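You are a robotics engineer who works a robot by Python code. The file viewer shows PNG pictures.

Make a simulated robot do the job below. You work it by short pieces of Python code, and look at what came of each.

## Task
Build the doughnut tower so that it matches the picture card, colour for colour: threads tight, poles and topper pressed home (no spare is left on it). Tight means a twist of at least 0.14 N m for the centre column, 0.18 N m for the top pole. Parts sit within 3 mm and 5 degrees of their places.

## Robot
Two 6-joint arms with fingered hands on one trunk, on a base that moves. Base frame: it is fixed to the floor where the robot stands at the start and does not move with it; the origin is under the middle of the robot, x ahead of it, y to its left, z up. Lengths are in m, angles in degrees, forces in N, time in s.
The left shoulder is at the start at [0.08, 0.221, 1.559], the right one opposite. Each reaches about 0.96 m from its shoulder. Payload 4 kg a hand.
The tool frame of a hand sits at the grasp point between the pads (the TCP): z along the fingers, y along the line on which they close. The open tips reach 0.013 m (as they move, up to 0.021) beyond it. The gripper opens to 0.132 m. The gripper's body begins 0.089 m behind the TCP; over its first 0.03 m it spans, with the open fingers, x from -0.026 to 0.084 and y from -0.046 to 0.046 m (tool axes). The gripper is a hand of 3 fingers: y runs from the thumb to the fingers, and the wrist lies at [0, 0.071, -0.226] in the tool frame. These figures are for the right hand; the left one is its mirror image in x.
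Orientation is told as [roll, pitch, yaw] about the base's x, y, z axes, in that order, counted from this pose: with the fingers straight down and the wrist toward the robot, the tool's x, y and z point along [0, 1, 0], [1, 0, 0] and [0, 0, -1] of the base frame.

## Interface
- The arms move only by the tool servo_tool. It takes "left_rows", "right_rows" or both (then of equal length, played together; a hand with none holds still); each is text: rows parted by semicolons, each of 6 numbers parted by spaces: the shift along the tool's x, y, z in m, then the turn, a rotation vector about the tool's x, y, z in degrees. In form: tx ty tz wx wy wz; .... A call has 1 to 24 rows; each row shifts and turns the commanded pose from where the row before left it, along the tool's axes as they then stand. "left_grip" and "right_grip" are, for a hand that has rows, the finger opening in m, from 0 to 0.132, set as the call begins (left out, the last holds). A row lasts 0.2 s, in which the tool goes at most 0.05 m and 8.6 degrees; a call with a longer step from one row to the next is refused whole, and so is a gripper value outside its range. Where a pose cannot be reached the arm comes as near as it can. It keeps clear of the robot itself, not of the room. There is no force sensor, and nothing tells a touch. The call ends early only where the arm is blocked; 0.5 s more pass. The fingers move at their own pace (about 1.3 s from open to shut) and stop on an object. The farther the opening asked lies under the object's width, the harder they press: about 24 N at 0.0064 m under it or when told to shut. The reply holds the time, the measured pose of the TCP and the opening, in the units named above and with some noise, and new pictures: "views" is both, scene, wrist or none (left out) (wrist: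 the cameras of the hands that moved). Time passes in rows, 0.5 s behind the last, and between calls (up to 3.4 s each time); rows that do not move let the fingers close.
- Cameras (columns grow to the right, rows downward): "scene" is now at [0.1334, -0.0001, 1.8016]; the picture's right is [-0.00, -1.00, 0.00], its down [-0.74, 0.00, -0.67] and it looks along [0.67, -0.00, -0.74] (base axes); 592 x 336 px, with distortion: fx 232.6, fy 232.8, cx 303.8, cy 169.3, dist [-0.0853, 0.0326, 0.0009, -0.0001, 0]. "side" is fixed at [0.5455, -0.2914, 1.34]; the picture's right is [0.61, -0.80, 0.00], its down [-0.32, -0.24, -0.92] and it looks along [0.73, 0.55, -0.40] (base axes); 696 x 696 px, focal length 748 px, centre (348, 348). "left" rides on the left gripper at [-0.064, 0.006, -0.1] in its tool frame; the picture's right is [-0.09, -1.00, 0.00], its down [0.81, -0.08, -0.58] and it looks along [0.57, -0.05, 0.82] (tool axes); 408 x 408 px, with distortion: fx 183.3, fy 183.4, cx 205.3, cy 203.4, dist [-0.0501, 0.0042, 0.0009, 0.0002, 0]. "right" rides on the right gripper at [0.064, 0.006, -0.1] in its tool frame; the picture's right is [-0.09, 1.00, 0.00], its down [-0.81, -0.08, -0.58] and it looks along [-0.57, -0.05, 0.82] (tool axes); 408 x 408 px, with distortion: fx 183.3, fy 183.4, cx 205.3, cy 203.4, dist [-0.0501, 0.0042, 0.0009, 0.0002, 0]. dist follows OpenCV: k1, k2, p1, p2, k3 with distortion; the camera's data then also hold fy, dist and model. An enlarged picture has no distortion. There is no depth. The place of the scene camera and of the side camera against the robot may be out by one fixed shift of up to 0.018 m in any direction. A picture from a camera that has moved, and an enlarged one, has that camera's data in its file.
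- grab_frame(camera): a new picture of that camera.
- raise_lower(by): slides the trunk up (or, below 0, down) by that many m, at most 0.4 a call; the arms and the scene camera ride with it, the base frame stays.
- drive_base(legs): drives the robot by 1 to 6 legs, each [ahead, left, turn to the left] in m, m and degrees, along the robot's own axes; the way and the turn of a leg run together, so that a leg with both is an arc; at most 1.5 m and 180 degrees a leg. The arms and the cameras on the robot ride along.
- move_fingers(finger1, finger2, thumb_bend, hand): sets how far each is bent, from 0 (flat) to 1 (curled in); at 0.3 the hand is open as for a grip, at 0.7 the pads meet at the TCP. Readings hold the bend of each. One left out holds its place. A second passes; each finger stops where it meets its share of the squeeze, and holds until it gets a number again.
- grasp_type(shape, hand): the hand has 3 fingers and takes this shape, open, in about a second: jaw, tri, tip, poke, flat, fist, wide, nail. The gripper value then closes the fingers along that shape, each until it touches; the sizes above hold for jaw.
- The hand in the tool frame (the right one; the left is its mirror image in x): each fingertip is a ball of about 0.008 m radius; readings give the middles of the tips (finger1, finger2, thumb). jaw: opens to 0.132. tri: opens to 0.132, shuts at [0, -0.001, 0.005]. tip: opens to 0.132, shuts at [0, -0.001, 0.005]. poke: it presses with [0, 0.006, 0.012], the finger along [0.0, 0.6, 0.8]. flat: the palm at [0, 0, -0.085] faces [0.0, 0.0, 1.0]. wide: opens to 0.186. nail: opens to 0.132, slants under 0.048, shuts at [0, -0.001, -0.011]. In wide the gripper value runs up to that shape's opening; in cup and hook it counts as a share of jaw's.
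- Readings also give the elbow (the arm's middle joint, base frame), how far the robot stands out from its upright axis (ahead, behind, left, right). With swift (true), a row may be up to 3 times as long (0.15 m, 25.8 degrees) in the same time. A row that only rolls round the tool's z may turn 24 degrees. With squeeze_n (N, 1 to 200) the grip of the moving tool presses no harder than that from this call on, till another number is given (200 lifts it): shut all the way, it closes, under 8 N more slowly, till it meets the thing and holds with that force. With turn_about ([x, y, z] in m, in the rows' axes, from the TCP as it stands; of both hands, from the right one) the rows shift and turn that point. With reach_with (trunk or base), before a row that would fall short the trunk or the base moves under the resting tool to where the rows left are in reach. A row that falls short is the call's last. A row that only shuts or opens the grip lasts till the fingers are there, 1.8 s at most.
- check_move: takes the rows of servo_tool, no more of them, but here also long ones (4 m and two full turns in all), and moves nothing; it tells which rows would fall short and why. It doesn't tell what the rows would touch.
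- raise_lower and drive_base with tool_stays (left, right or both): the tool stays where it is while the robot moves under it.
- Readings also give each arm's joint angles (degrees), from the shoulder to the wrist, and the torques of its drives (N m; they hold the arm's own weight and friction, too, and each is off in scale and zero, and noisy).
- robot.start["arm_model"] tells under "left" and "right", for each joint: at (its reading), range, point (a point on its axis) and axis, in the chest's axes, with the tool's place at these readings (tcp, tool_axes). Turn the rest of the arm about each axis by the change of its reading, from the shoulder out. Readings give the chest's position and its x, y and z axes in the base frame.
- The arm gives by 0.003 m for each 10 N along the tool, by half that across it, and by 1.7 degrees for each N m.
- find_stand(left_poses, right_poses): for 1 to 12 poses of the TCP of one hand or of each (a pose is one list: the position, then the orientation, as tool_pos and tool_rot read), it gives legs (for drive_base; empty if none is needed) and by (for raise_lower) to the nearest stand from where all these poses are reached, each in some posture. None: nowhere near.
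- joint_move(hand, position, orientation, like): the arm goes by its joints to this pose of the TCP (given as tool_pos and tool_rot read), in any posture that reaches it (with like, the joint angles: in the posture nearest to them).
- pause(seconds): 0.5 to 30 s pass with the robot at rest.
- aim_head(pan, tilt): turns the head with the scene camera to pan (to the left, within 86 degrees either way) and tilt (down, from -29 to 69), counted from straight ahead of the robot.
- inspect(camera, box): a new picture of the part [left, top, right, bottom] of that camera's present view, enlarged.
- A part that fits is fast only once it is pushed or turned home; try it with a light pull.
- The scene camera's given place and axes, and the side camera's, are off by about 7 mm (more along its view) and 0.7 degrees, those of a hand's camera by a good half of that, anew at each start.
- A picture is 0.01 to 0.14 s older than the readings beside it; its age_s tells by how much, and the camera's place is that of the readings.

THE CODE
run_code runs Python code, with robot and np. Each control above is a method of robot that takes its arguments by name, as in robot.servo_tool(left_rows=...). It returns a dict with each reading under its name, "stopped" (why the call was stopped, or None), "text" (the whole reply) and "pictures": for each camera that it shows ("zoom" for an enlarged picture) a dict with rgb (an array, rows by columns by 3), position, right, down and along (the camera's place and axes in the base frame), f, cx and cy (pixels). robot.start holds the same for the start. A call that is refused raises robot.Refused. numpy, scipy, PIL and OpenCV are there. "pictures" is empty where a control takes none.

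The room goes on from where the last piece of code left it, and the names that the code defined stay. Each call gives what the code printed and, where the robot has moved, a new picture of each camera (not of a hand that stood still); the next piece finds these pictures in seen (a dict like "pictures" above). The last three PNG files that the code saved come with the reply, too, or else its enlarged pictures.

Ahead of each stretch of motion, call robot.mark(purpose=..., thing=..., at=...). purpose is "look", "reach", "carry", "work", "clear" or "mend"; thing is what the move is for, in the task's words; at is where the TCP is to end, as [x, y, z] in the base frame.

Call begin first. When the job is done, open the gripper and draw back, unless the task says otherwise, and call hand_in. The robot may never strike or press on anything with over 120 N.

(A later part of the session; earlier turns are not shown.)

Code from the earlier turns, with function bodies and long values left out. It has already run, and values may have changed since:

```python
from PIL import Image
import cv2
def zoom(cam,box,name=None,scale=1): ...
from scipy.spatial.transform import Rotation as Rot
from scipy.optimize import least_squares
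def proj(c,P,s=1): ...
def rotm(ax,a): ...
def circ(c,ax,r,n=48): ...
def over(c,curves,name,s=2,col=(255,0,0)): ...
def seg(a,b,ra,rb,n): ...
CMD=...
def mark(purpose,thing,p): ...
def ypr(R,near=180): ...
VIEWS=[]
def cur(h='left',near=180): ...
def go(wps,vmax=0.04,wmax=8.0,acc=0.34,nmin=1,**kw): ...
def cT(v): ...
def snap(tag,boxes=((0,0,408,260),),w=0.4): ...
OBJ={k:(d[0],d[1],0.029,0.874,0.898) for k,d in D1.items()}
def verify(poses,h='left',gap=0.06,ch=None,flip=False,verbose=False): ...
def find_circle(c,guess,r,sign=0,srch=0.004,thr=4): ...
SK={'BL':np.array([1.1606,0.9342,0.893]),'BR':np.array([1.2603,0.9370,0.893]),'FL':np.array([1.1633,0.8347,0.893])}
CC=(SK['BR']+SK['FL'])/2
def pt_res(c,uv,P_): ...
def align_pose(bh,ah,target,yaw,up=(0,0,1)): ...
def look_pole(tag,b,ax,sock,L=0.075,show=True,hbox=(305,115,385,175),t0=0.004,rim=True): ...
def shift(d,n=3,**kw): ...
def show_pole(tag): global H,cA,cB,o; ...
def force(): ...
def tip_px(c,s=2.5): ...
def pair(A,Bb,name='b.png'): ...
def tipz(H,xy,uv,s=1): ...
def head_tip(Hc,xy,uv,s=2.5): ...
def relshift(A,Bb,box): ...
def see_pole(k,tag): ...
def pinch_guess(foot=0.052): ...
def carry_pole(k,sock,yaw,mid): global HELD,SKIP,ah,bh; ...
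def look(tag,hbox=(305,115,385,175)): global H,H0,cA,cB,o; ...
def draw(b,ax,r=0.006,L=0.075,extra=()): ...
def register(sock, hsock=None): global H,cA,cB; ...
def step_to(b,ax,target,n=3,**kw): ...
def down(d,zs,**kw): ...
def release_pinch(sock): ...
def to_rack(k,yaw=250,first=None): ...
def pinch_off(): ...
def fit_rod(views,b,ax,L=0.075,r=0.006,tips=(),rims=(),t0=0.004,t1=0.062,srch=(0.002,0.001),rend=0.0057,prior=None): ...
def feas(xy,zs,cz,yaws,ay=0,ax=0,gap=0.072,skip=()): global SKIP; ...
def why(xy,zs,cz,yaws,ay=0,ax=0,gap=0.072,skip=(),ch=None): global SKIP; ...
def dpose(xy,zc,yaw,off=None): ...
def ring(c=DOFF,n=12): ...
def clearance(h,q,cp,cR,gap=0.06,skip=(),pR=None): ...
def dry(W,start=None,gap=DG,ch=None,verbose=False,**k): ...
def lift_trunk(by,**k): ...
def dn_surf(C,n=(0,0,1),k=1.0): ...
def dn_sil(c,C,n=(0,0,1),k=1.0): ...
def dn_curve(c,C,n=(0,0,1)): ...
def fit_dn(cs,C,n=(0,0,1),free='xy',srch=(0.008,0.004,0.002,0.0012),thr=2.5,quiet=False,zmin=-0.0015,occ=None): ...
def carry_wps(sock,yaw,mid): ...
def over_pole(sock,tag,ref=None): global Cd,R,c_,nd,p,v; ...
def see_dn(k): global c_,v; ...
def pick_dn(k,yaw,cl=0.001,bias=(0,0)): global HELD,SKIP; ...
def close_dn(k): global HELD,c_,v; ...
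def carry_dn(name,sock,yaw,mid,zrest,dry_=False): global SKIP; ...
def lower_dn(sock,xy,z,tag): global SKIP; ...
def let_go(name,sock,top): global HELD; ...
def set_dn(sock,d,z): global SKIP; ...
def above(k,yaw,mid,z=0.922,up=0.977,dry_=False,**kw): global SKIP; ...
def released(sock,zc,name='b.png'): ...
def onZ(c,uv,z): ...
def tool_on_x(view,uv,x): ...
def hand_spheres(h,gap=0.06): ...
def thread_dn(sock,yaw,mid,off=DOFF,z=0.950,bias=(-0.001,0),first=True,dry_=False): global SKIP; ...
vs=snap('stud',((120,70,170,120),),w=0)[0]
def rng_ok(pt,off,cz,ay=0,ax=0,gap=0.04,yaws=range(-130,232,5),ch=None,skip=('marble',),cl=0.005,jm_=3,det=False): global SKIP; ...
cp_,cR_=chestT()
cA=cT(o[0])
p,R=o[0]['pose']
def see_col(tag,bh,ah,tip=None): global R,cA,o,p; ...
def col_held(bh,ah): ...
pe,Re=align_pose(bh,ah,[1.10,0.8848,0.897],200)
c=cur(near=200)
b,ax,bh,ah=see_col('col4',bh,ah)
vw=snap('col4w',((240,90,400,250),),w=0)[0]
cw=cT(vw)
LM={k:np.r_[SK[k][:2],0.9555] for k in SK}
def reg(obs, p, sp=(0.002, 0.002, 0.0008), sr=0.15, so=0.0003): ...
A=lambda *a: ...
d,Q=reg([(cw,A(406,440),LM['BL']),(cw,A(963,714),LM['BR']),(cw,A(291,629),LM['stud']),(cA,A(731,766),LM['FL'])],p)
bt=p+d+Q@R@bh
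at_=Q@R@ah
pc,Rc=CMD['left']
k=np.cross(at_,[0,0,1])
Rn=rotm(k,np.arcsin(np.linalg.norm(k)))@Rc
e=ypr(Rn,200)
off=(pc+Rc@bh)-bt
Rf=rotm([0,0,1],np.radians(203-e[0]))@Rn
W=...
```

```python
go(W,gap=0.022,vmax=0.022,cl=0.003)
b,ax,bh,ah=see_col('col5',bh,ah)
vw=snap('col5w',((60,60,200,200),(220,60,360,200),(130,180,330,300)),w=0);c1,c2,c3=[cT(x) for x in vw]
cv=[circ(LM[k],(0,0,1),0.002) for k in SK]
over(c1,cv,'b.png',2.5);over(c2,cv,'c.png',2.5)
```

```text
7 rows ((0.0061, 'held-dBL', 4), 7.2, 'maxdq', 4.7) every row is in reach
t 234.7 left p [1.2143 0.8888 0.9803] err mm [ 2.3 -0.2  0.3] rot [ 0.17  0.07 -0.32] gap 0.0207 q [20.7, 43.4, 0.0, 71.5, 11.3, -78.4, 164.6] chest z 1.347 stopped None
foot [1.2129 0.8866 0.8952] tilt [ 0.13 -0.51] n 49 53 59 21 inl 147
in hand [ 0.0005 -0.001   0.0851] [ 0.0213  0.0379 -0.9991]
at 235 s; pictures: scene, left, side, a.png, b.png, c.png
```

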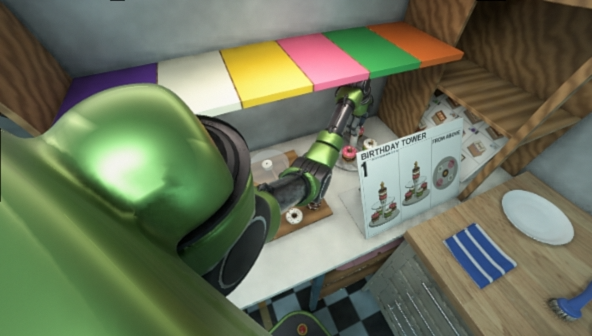

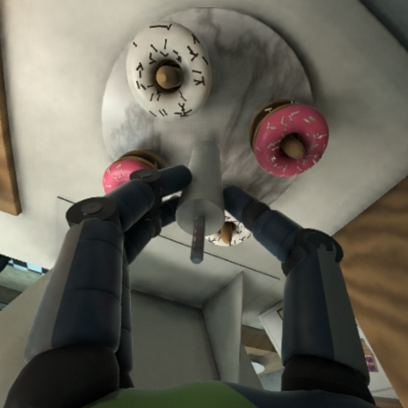

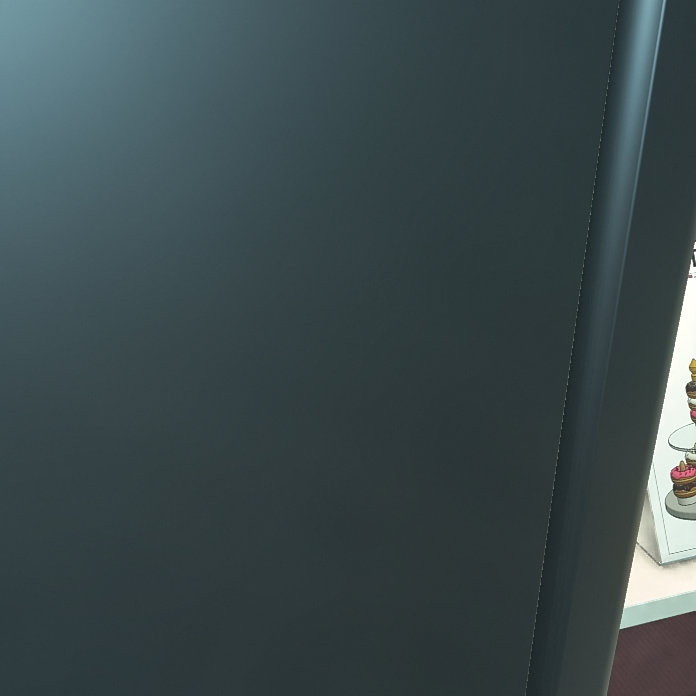

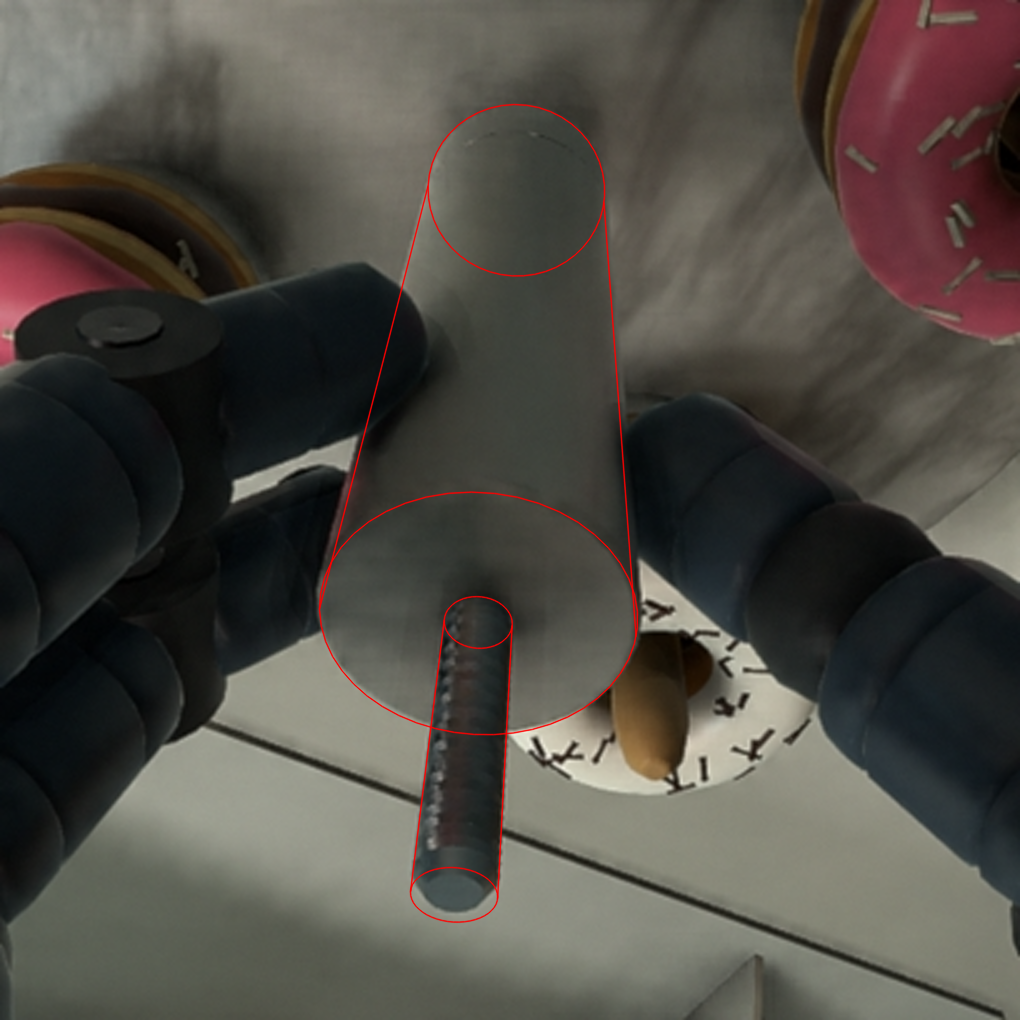

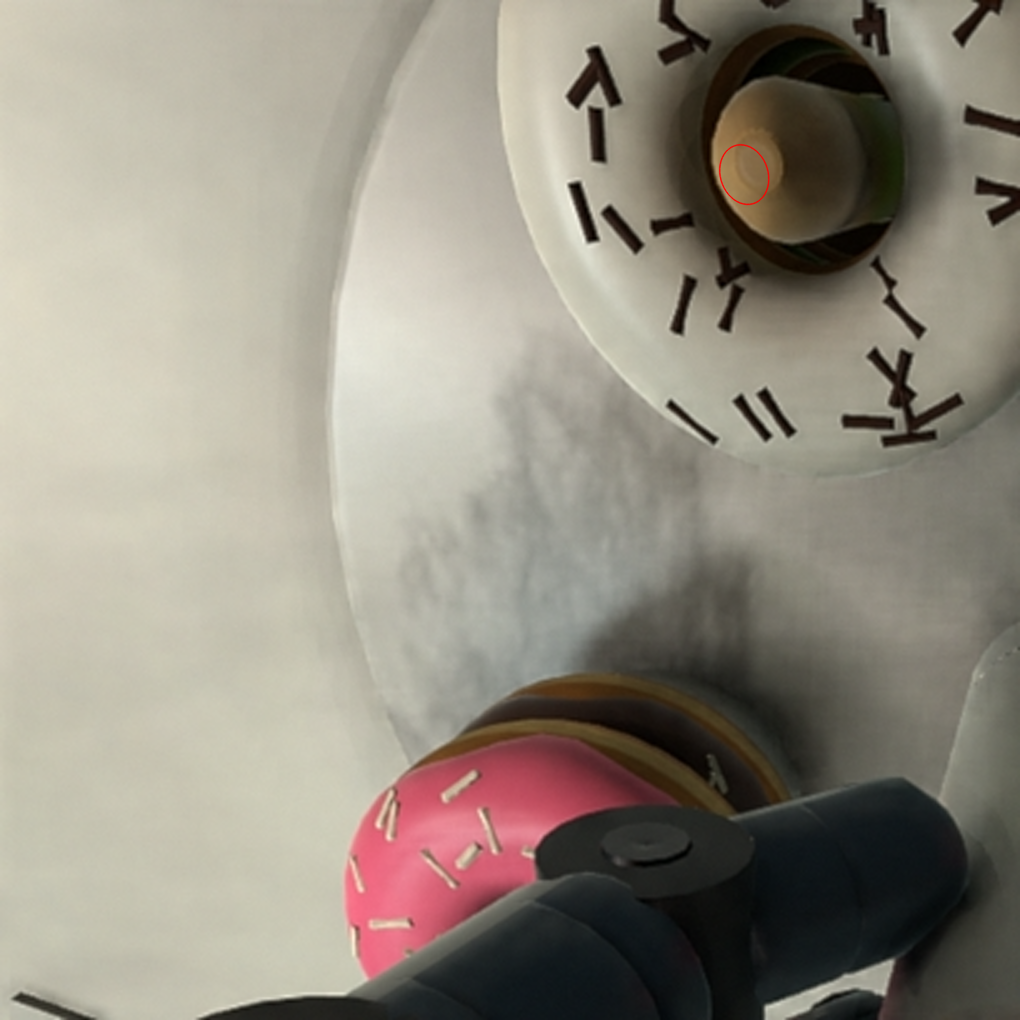

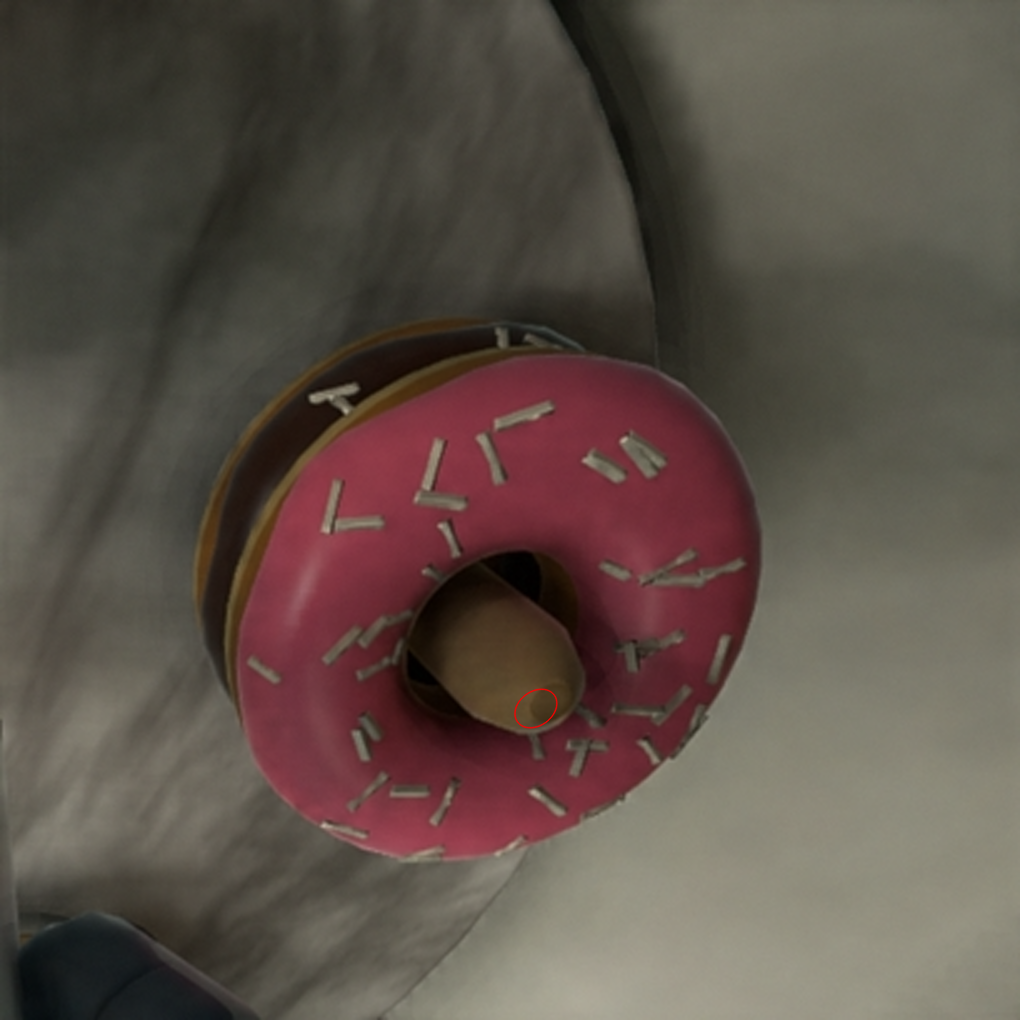

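```python
d,Q=reg([(c1,A(756,162),LM['BL']),(c2,A(549,701),LM['BR']),(cA,A(655,769),LM['FR'])],p)
bt=p+d+Q@R@bh;at_=Q@R@ah;print('foot-stud',((bt-LM['stud'])*1000).round(1),np.degrees(at_[:2]))
vw=snap('col5m',((90,0,330,240),),w=0)[0];cw=cT(vw)
for r0 in(0.113,0.116,0.12):
    m=find_circle(cw,[*CC[:2],0.880],r0,0,0.004,3);print(m, 'foot-centre',((b-m[:3])*1000).round(1))
over(cw,[circ(m[:3],(0,0,1),m[3])],'a.png',2.5)
```

```text
reg mm [-0.5 -1.2  0.2] deg [-0.04 -0.01  0.01] res [0.04, 0.13, 0.15]
foot-stud [ 0.5 -0.5  3.9] [ 0.124  -0.4653]
[ 1.212   0.8876  0.88    0.1134 26.    ] foot-centre [ 0.9 -1.  15.2]
[ 1.2117  0.8876  0.88    0.1159 13.    ] foot-centre [ 1.2 -1.  15.2]
[ 1.214   0.8869  0.88    0.1206 13.    ] foot-centre [-1.1 -0.3 15.2]
at 235 s; pictures: a.png
```

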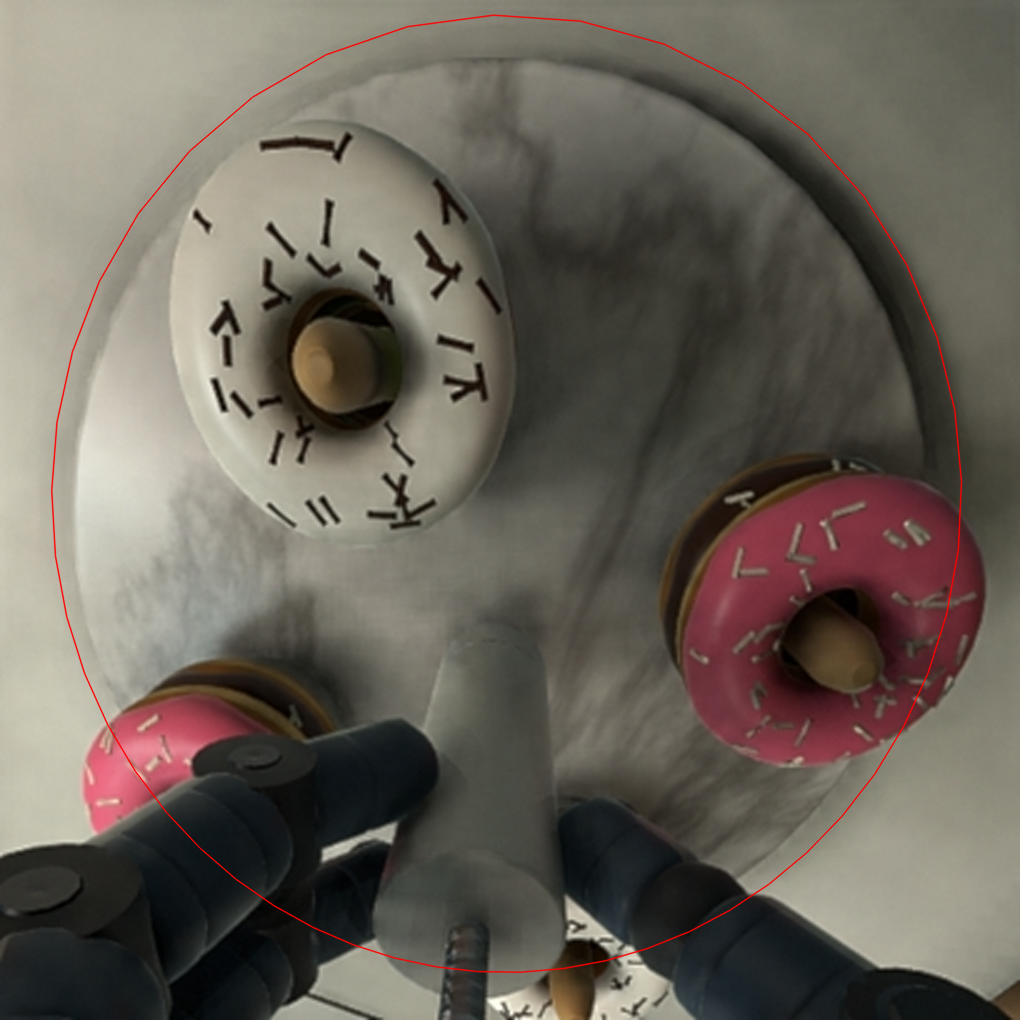

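```python
SKIP={'marble'};F0=force();print(F0)
down(np.array([-0.0005,0.0004,0]),(0.002,0.0045,0.007,0.008),gap=0.022);print(force())
b,ax,bh,ah=see_col('col6',bh,ah)
def marble_off(tag):
    cw=cT(snap(tag,((70,0,340,250),),w=0)[0]);m=find_circle(cw,[*CC[:2],0.880],0.1134,0,0.003,3);print('marble',((m[:2]-CC[:2])*1000).round(1),m[3].round(5),m[4]);return m
m=marble_off('m6');print(((b-m[:3])*1000).round(1))
```

```text
[23.89  8.18]
4 rows ((0.0249, 'fing-dBR', 4), 7.3, 'maxdq', 0.3) every row is in reach
t 235.6 left p [1.2116 0.8885 0.9751] err mm [ 0.2 -0.9  3.1] rot [ 0.21 -0.02  0.18] gap 0.0197 q [20.8, 43.0, 0.0, 71.0, 11.1, -77.5, 164.8] chest z 1.347 stopped None
[21.63  7.02]
foot [1.2086 0.886  0.8901] tilt [1.79 0.36] n 47 55 57 20 inl 145
in hand [0.0001 0.0008 0.0851] [ 0.0187  0.0038 -0.9998]
marble [-1.3  0.3] 0.11401 24.0
[-1.9 -0.1 10.1]
at 236 s; pictures: scene, left, side, a.png
```

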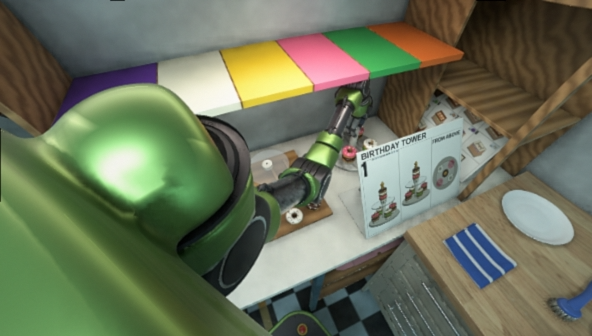

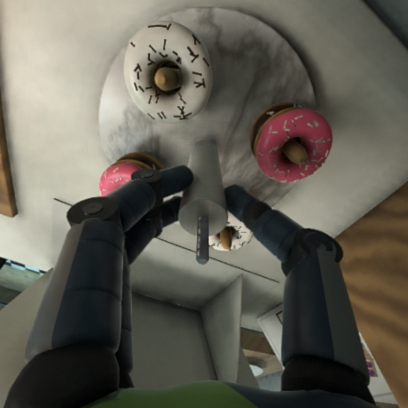

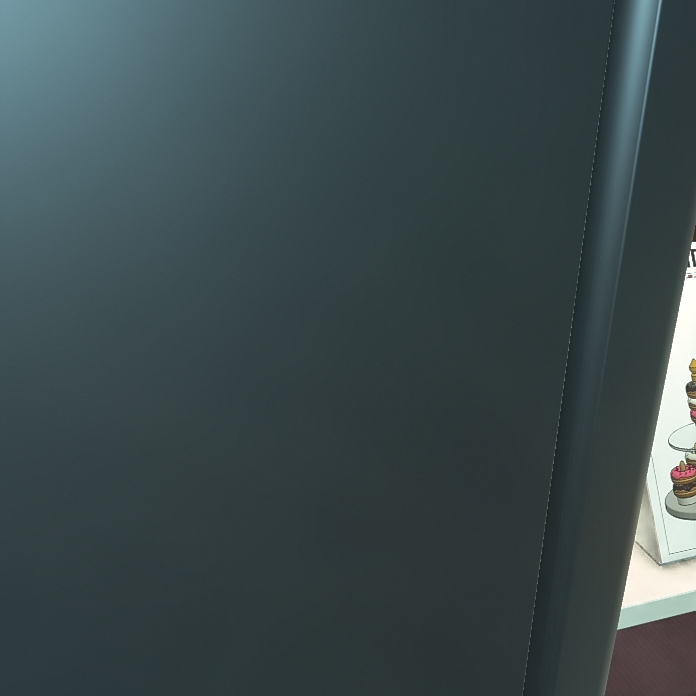

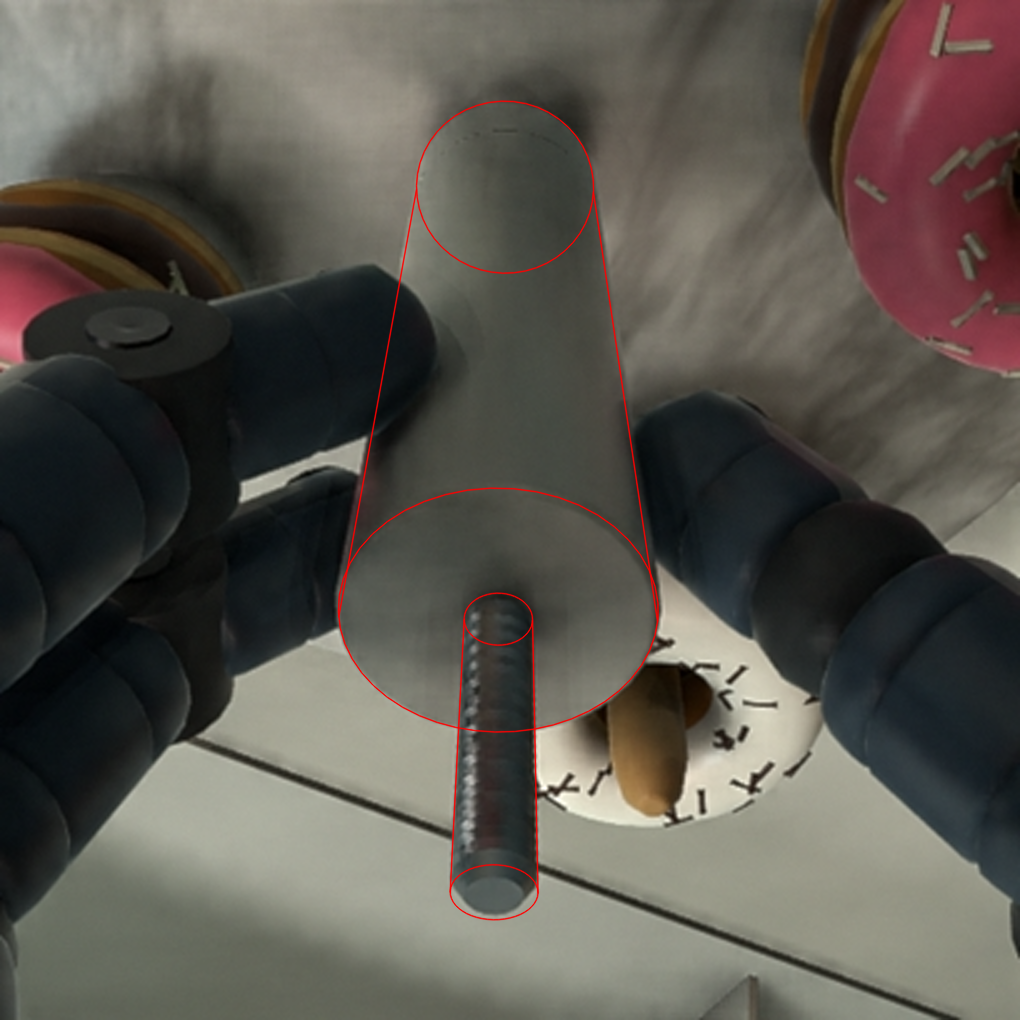

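```python
def tipviews(tag):
    global TV
    TV={};c0=cT(snap(tag,((0,0,408,408),),w=0)[0]);ims=[]
    fr=robot.grab_frame(camera='left')['pictures']['left'];K=np.array([[fr['f'],0,fr['cx']],[0,fr['f'],fr['cy']],[0,0,1]])
    for k in SK:
        uv=proj(c0,LM[k][None])[0]
        if not(25<uv[0]<383 and 25<uv[1]<383): ims.append(np.zeros((408,408,3),np.uint8));continue
        c=cT(snap(tag+k,((uv[0]-24,uv[1]-24,uv[0]+24,uv[1]+24),),w=0)[0]);TV[k]=c
        im=np.asarray(c['rgb']).astype(np.float32);im=np.clip((im/max(1,np.percentile(im[150:260,150:260],98)))**1.3*230,0,255).astype(np.uint8).copy()
        u_=proj(c,LM[k][None])[0];cv2.drawMarker(im,tuple(np.round(u_-0.5).astype(int)),(255,0,0),cv2.MARKER_CROSS,8,1);cv2.putText(im,k,(5,20),0,0.7,(255,255,0),2);ims.append(im)
    Image.fromarray(np.vstack([np.hstack(ims[:2]),np.hstack(ims[2:])])).resize((1224,1224),Image.BICUBIC).save('b.png')
def tip_obs(d): return [(TV[k],np.array(uv)/1.5-np.array({'BL':(0,0),'BR':(408,0),'FL':(0,408),'FR':(408,408)}[k]),LM[k]) for k,uv in d.items()]
print(list(SK));tipviews('t6')
```

```text
['BL', 'BR', 'FL', 'FR']
at 236 s; pictures: b.png
```

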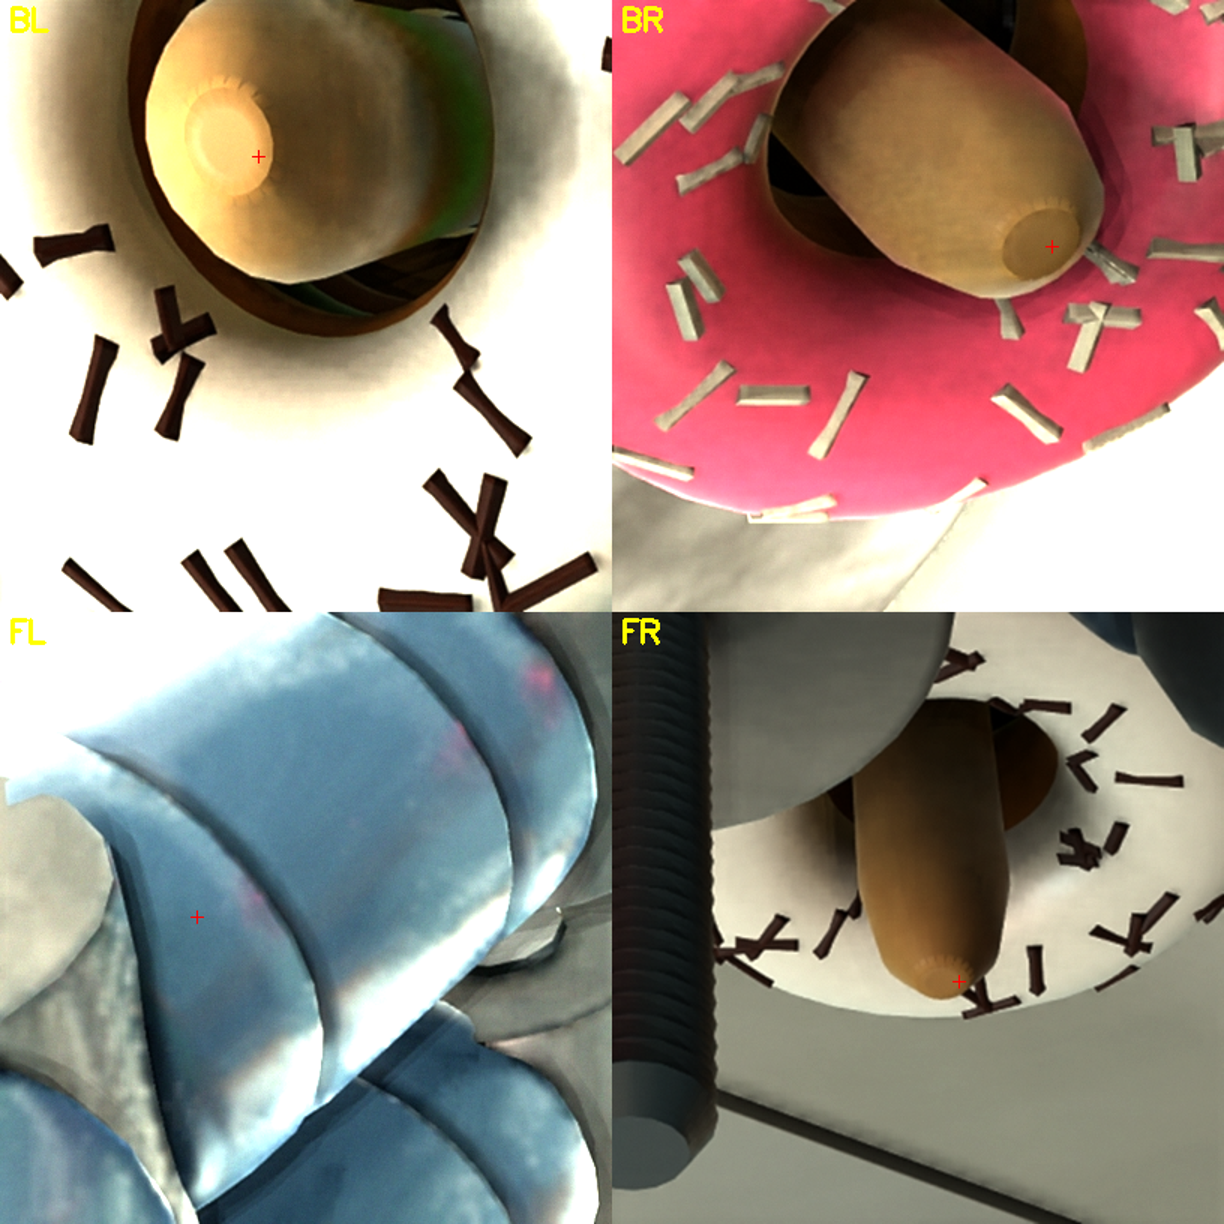

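```python
d,Q=reg(tip_obs({'BL':(229,141),'BR':(1041,243),'FR':(941,982)}),p)
bt=p+d+Q@R@bh;at_=Q@R@ah;print('foot-stud',((bt-LM['stud'])*1000).round(1),np.degrees(at_[:2]))
# stud from earlier views, each registered on a socket or tip
rows_=[]
for tag,idx,sock,uv in(('FL',1,'FL',(861,88)),('FL2',1,'FL',(936,39)),('FL6',None,None,None),('threadFL',0,'FL',None)):
    pass
def regcam(v,sock):
    c=dict(cT(v));s=find_circle(c,SK[sock],0.0217);c['position']=c['position']+np.r_[(SK[sock]-s[:3])[:2],0];return c
RY=[]
for tag,i,sock in(('FL',1,'FL'),('FL2',1,'FL'),('FL5',1,'FL'),('FL3',1,'FL')):
    c=regcam([x for x in VIEWS if x['tag']==tag][i],sock);s=find_circle(c,LM['stud'],0.0042,-1,0.002);print(tag,s);RY.append((c,proj(c,s[:3][None])[0]))
for tag,sock in(('threadFR','FR'),('threadBL','BL')):
    c=regcam([x for x in VIEWS if x['tag']==tag+'w'][0],sock if sock=='FR' else 'FR');s=find_circle(c,LM['stud'],0.0042,0,0.002);print(tag,s)
s=find_circle(cT(vs),LM['stud'],0.0042,-1,0.002);print(s,find_circle(cT([x for x in VIEWS if x['tag']=='relFR'][-1]),LM['FR'],0.002,0,0.001,1))
```

```text
reg mm [ 1.3  0.1 -0.6] deg [-0.02  0.01  0.06] res [0.06, 0.17, 0.15]
foot-stud [-1.9  0.2 -1.9] [1.7965 0.3872]
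FL [ 1.2118  0.8861  0.8915  0.0039 60.    ]
FL2 [ 1.2119  0.8861  0.8915  0.0039 43.    ]
FL5 [ 1.2118  0.8858  0.8915  0.0039 43.    ]
FL3 [ 1.2117  0.886   0.8915  0.0039 43.    ]
threadFR [ 1.2126  0.8852  0.8915  0.0038 41.    ]
threadBL [ 1.2131  0.8858  0.8915  0.0039 21.    ]
[ 1.2113  0.8864  0.8915  0.0039 60.    ] [ 1.2626  0.8381  0.9555  0.0019 39.    ]
at 236 s; pictures: none, as the robot has not moved
```

```python
mark('mend','centre column',CMD['left'][0]+[0,0,0.005])
shift([0,0,0.0055],2,gap=0.022);print(force())
b,ax,bh,ah=see_col('col7',bh,ah);m=marble_off('m7');print(((b-m[:3])*1000).round(1));tipviews('t7')
```

```text
2 rows ((0.0258, 'held-dBL', 1), 7.4, 'maxdq', 0.3) every row is in reach
t 236.5 left p [1.2115 0.8892 0.9765] err mm [-0.  -0.2 -1. ] rot [ 0.21 -0.02  0.18] gap 0.0197 q [20.8, 43.3, 0.0, 71.2, 11.1, -77.9, 164.9] chest z 1.347 stopped None
[24.46  8.1 ]
foot [1.2082 0.8867 0.8915] tilt [2.05 0.28] n 49 56 59 20 inl 151
in hand [-0.      0.001   0.0851] [ 0.0219  0.0001 -0.9998]
marble [-1.9  0.4] 0.11359 23.0
[-1.7  0.5 11.5]
at 236 s; pictures: scene, left, side, a.png, b.png
```

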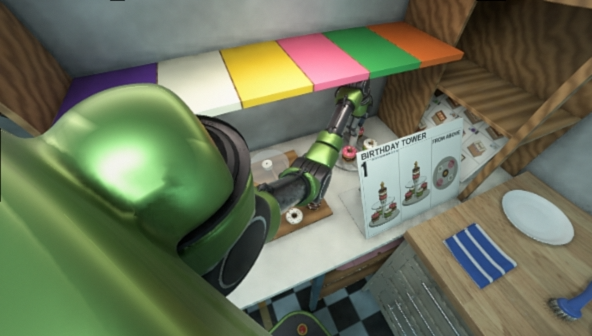

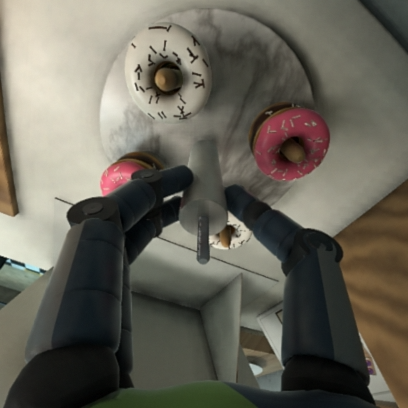

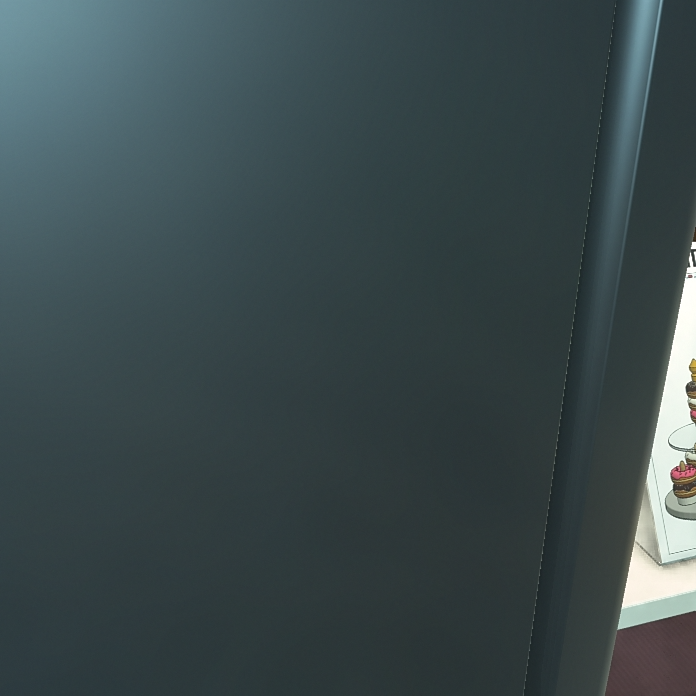

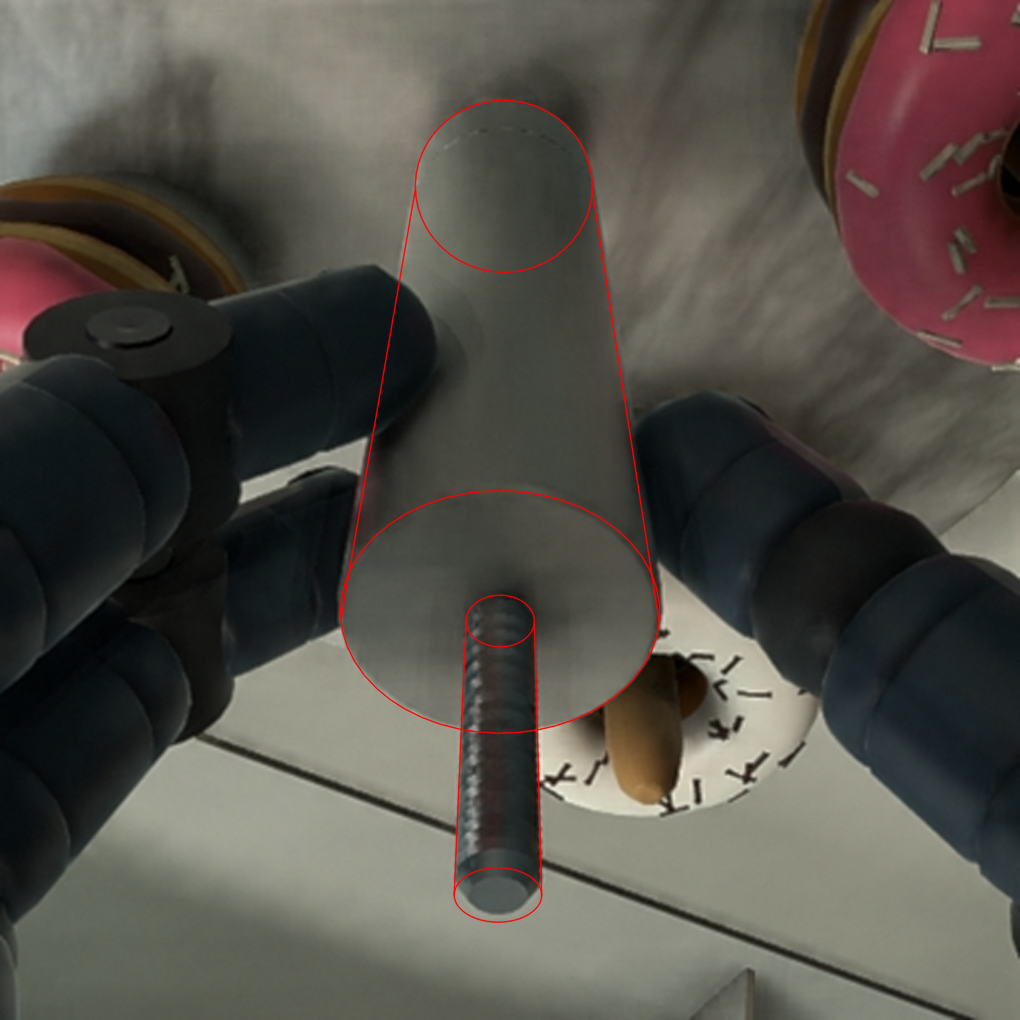

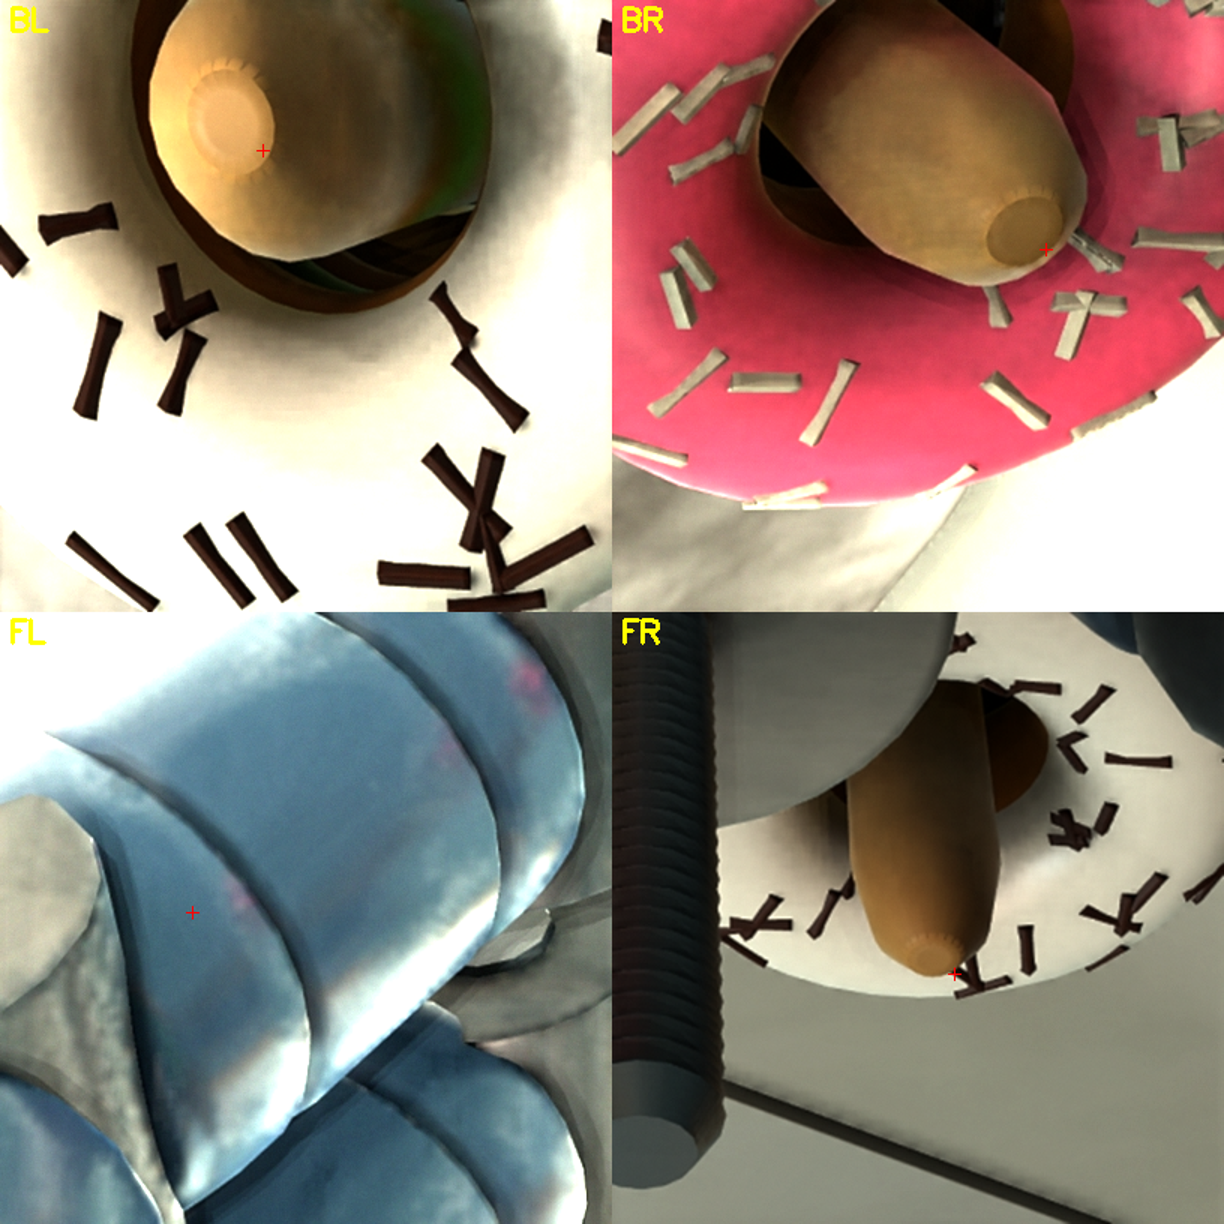

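```python
d,Q=reg(tip_obs({'BL':(231,123),'BR':(1024,231),'FR':(934,960)}),p)
bt=p+d+Q@R@bh;at_=Q@R@ah;print('foot-stud',((bt-LM['stud'])*1000).round(1),np.degrees(at_[:2]))
LM['stud']=np.array([1.2118,0.8860,0.8915]);HELD=col_held(bh,ah)
mark('carry','centre column',[*CC[:2],0.975])
step_to(bt,at_,LM['stud']+[0,0,0.0008],2,gap=0.022)
b,ax,bh,ah=see_col('col8',bh,ah);m=marble_off('m8');print(((b-m[:3])*1000).round(1));tipviews('t8')
```

```text
reg mm [ 1.8 -0.2  0.3] deg [-0.02 -0.01  0.04] res [0.02, 0.06, 0.11]
foot-stud [-1.8  0.6  0.3] [2.04   0.2988]
2 rows ((0.0252, 'held-dBL', 1), 7.4, 'maxdq', 1.3) every row is in reach
t 237.2 left p [1.2097 0.8891 0.9789] err mm [-0.5  0.6  0.8] rot [0.15 0.16 0.19] gap 0.0197 q [21.2, 41.9, 0.0, 73.6, 12.1, -77.4, 164.7] chest z 1.347 stopped None
foot [1.2091 0.887  0.8938] tilt [0.28 0.03] n 46 56 59 20 inl 145
in hand [-0.0001  0.0011  0.0851] [ 0.0224 -0.0013 -0.9997]
marble [-1.1  1.2] 0.11382 29.0
[-1.7 -0.1 13.8]
at 237 s; pictures: scene, side, a.png, b.png
```

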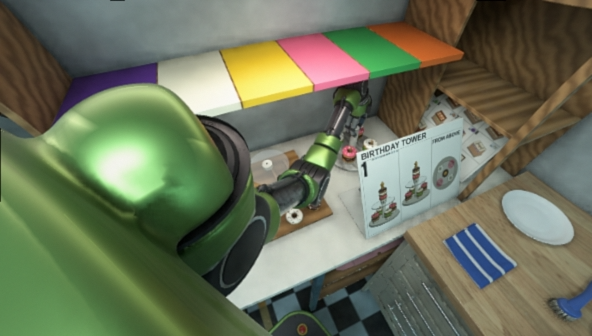

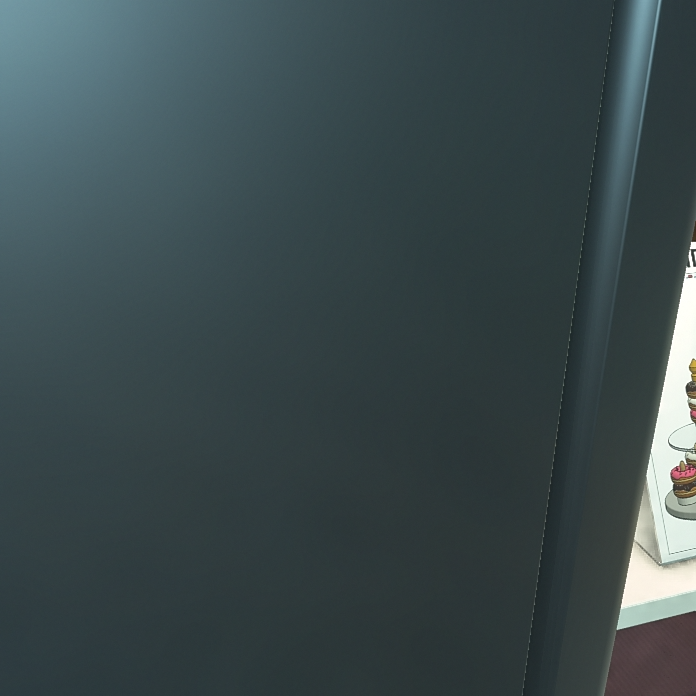

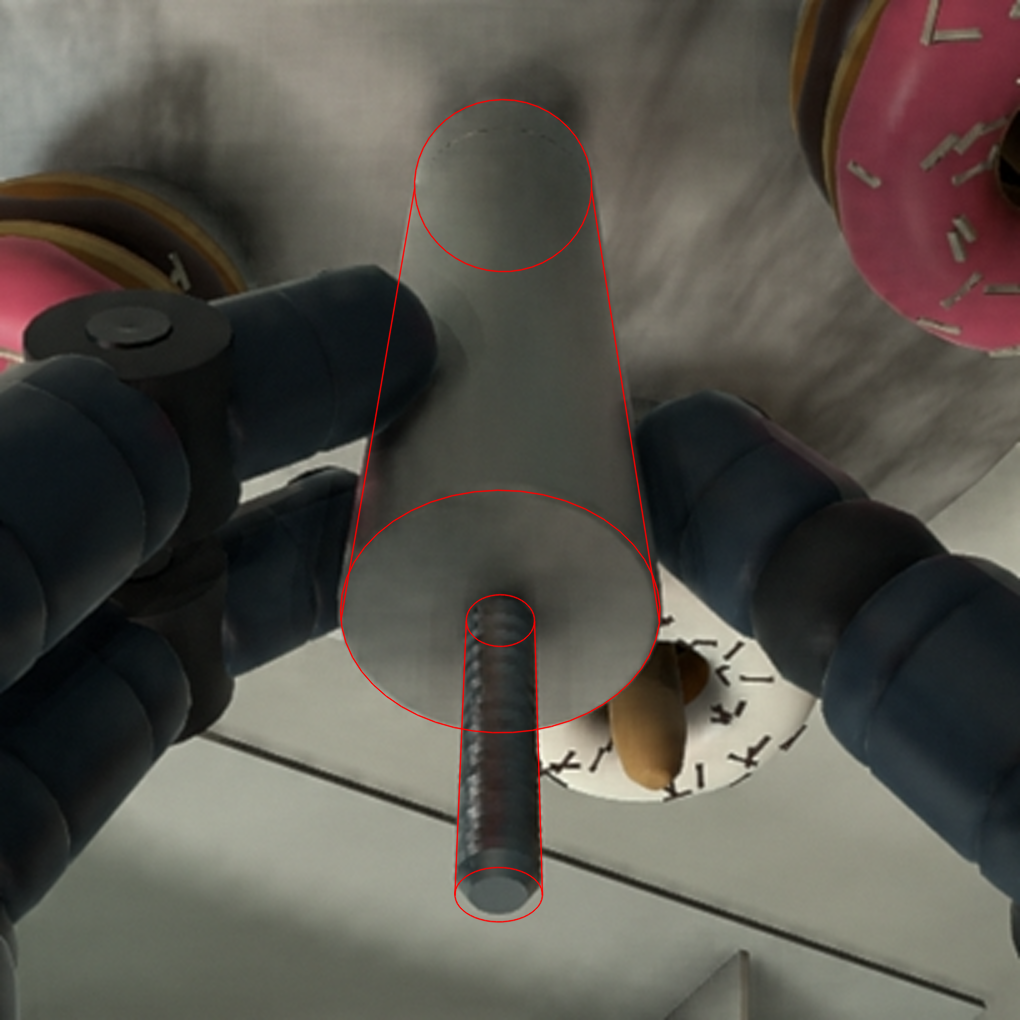

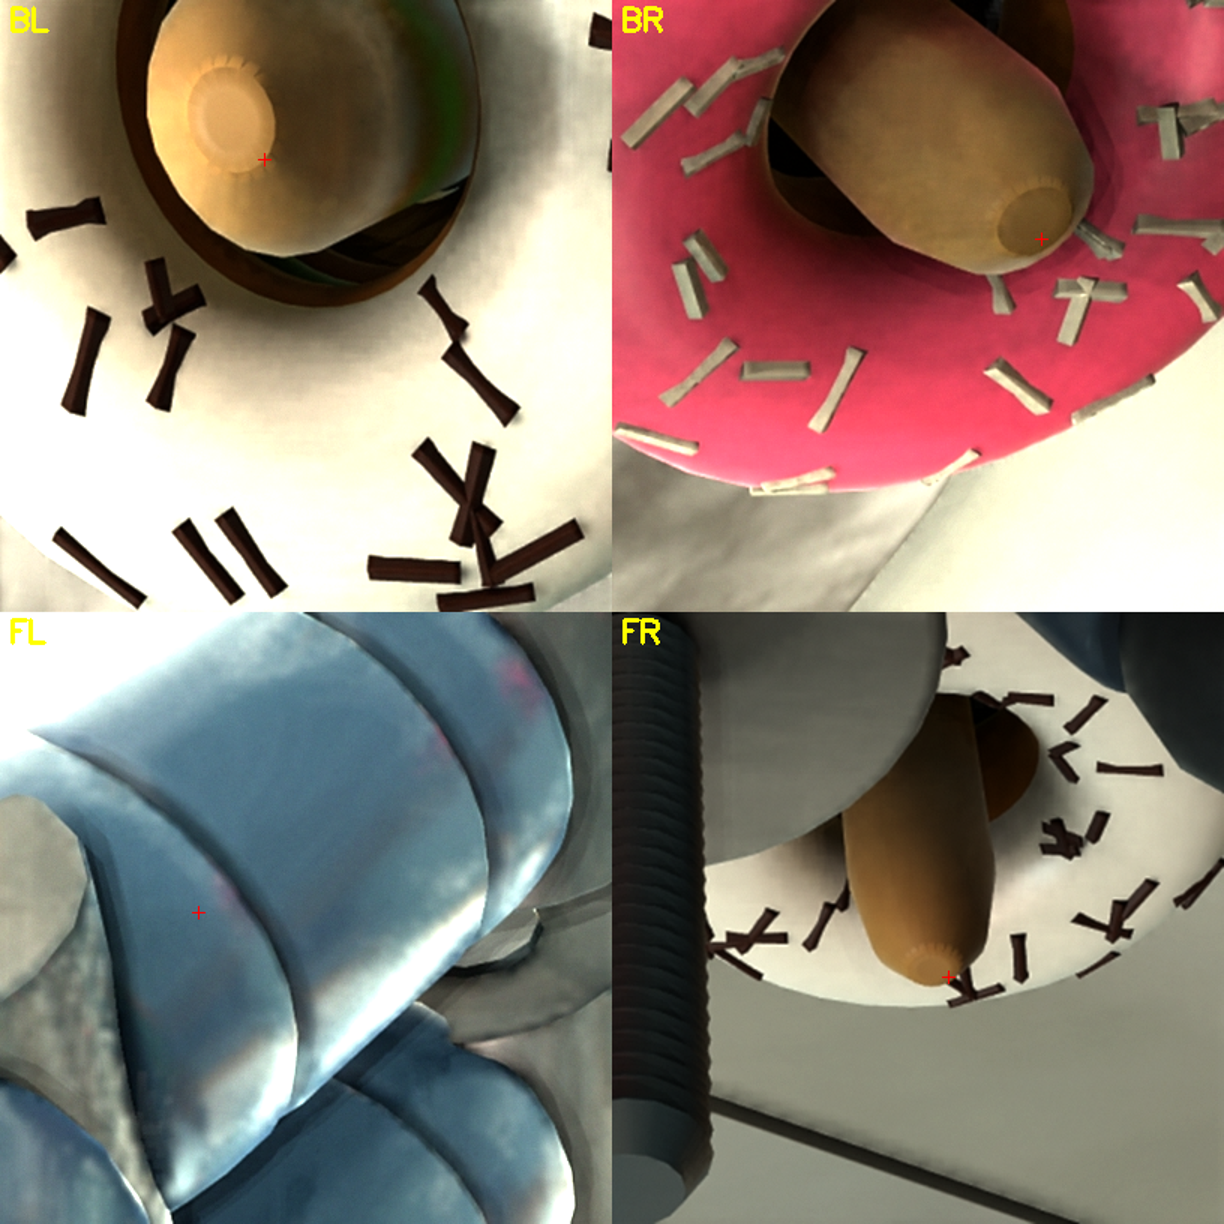

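```python
d,Q=reg(tip_obs({'BL':(231,120),'BR':(1034,222),'FR':(933,969)}),p)
bt=p+d+Q@R@bh;at_=Q@R@ah;print('foot-stud',((bt-LM['stud'])*1000).round(1),np.degrees(at_[:2]))
e=LM['stud']-bt;e[0]=0.5*(e[0]+0.0017)
down(e,(0.0,0.002,0.0045),gap=0.022);print(force())
b,ax,bh,ah=see_col('col9',bh,ah);m=marble_off('m9');print(((b-m[:3])*1000).round(1));tipviews('t9')
```

```text
reg mm [ 1.8 -0.7 -0.5] deg [-0.03  0.01  0.05] res [0.11, 0.16, 0.08]
foot-stud [-1.   0.3  1.8] [0.2901 0.0581]
3 rows ((0.0261, 'fing-dFL', 3), 7.4, 'maxdq', 0.3) every row is in reach
t 238.2 left p [1.2105 0.8883 0.9743] err mm [-1.   0.1  0.7] rot [0.15 0.16 0.19] gap 0.0197 q [21.2, 41.7, 0.0, 73.2, 12.1, -76.8, 164.6] chest z 1.347 stopped None
[23.73  7.82]
foot [1.2099 0.8858 0.8893] tilt [0.16 0.36] n 45 56 59 22 inl 153
in hand [0.0002 0.0013 0.0851] [ 0.0162 -0.0015 -0.9999]
marble [-2.   0.8] 0.11299 22.0
[ 0.  -0.8  9.3]
at 238 s; pictures: scene, left, side, a.png, b.png
```

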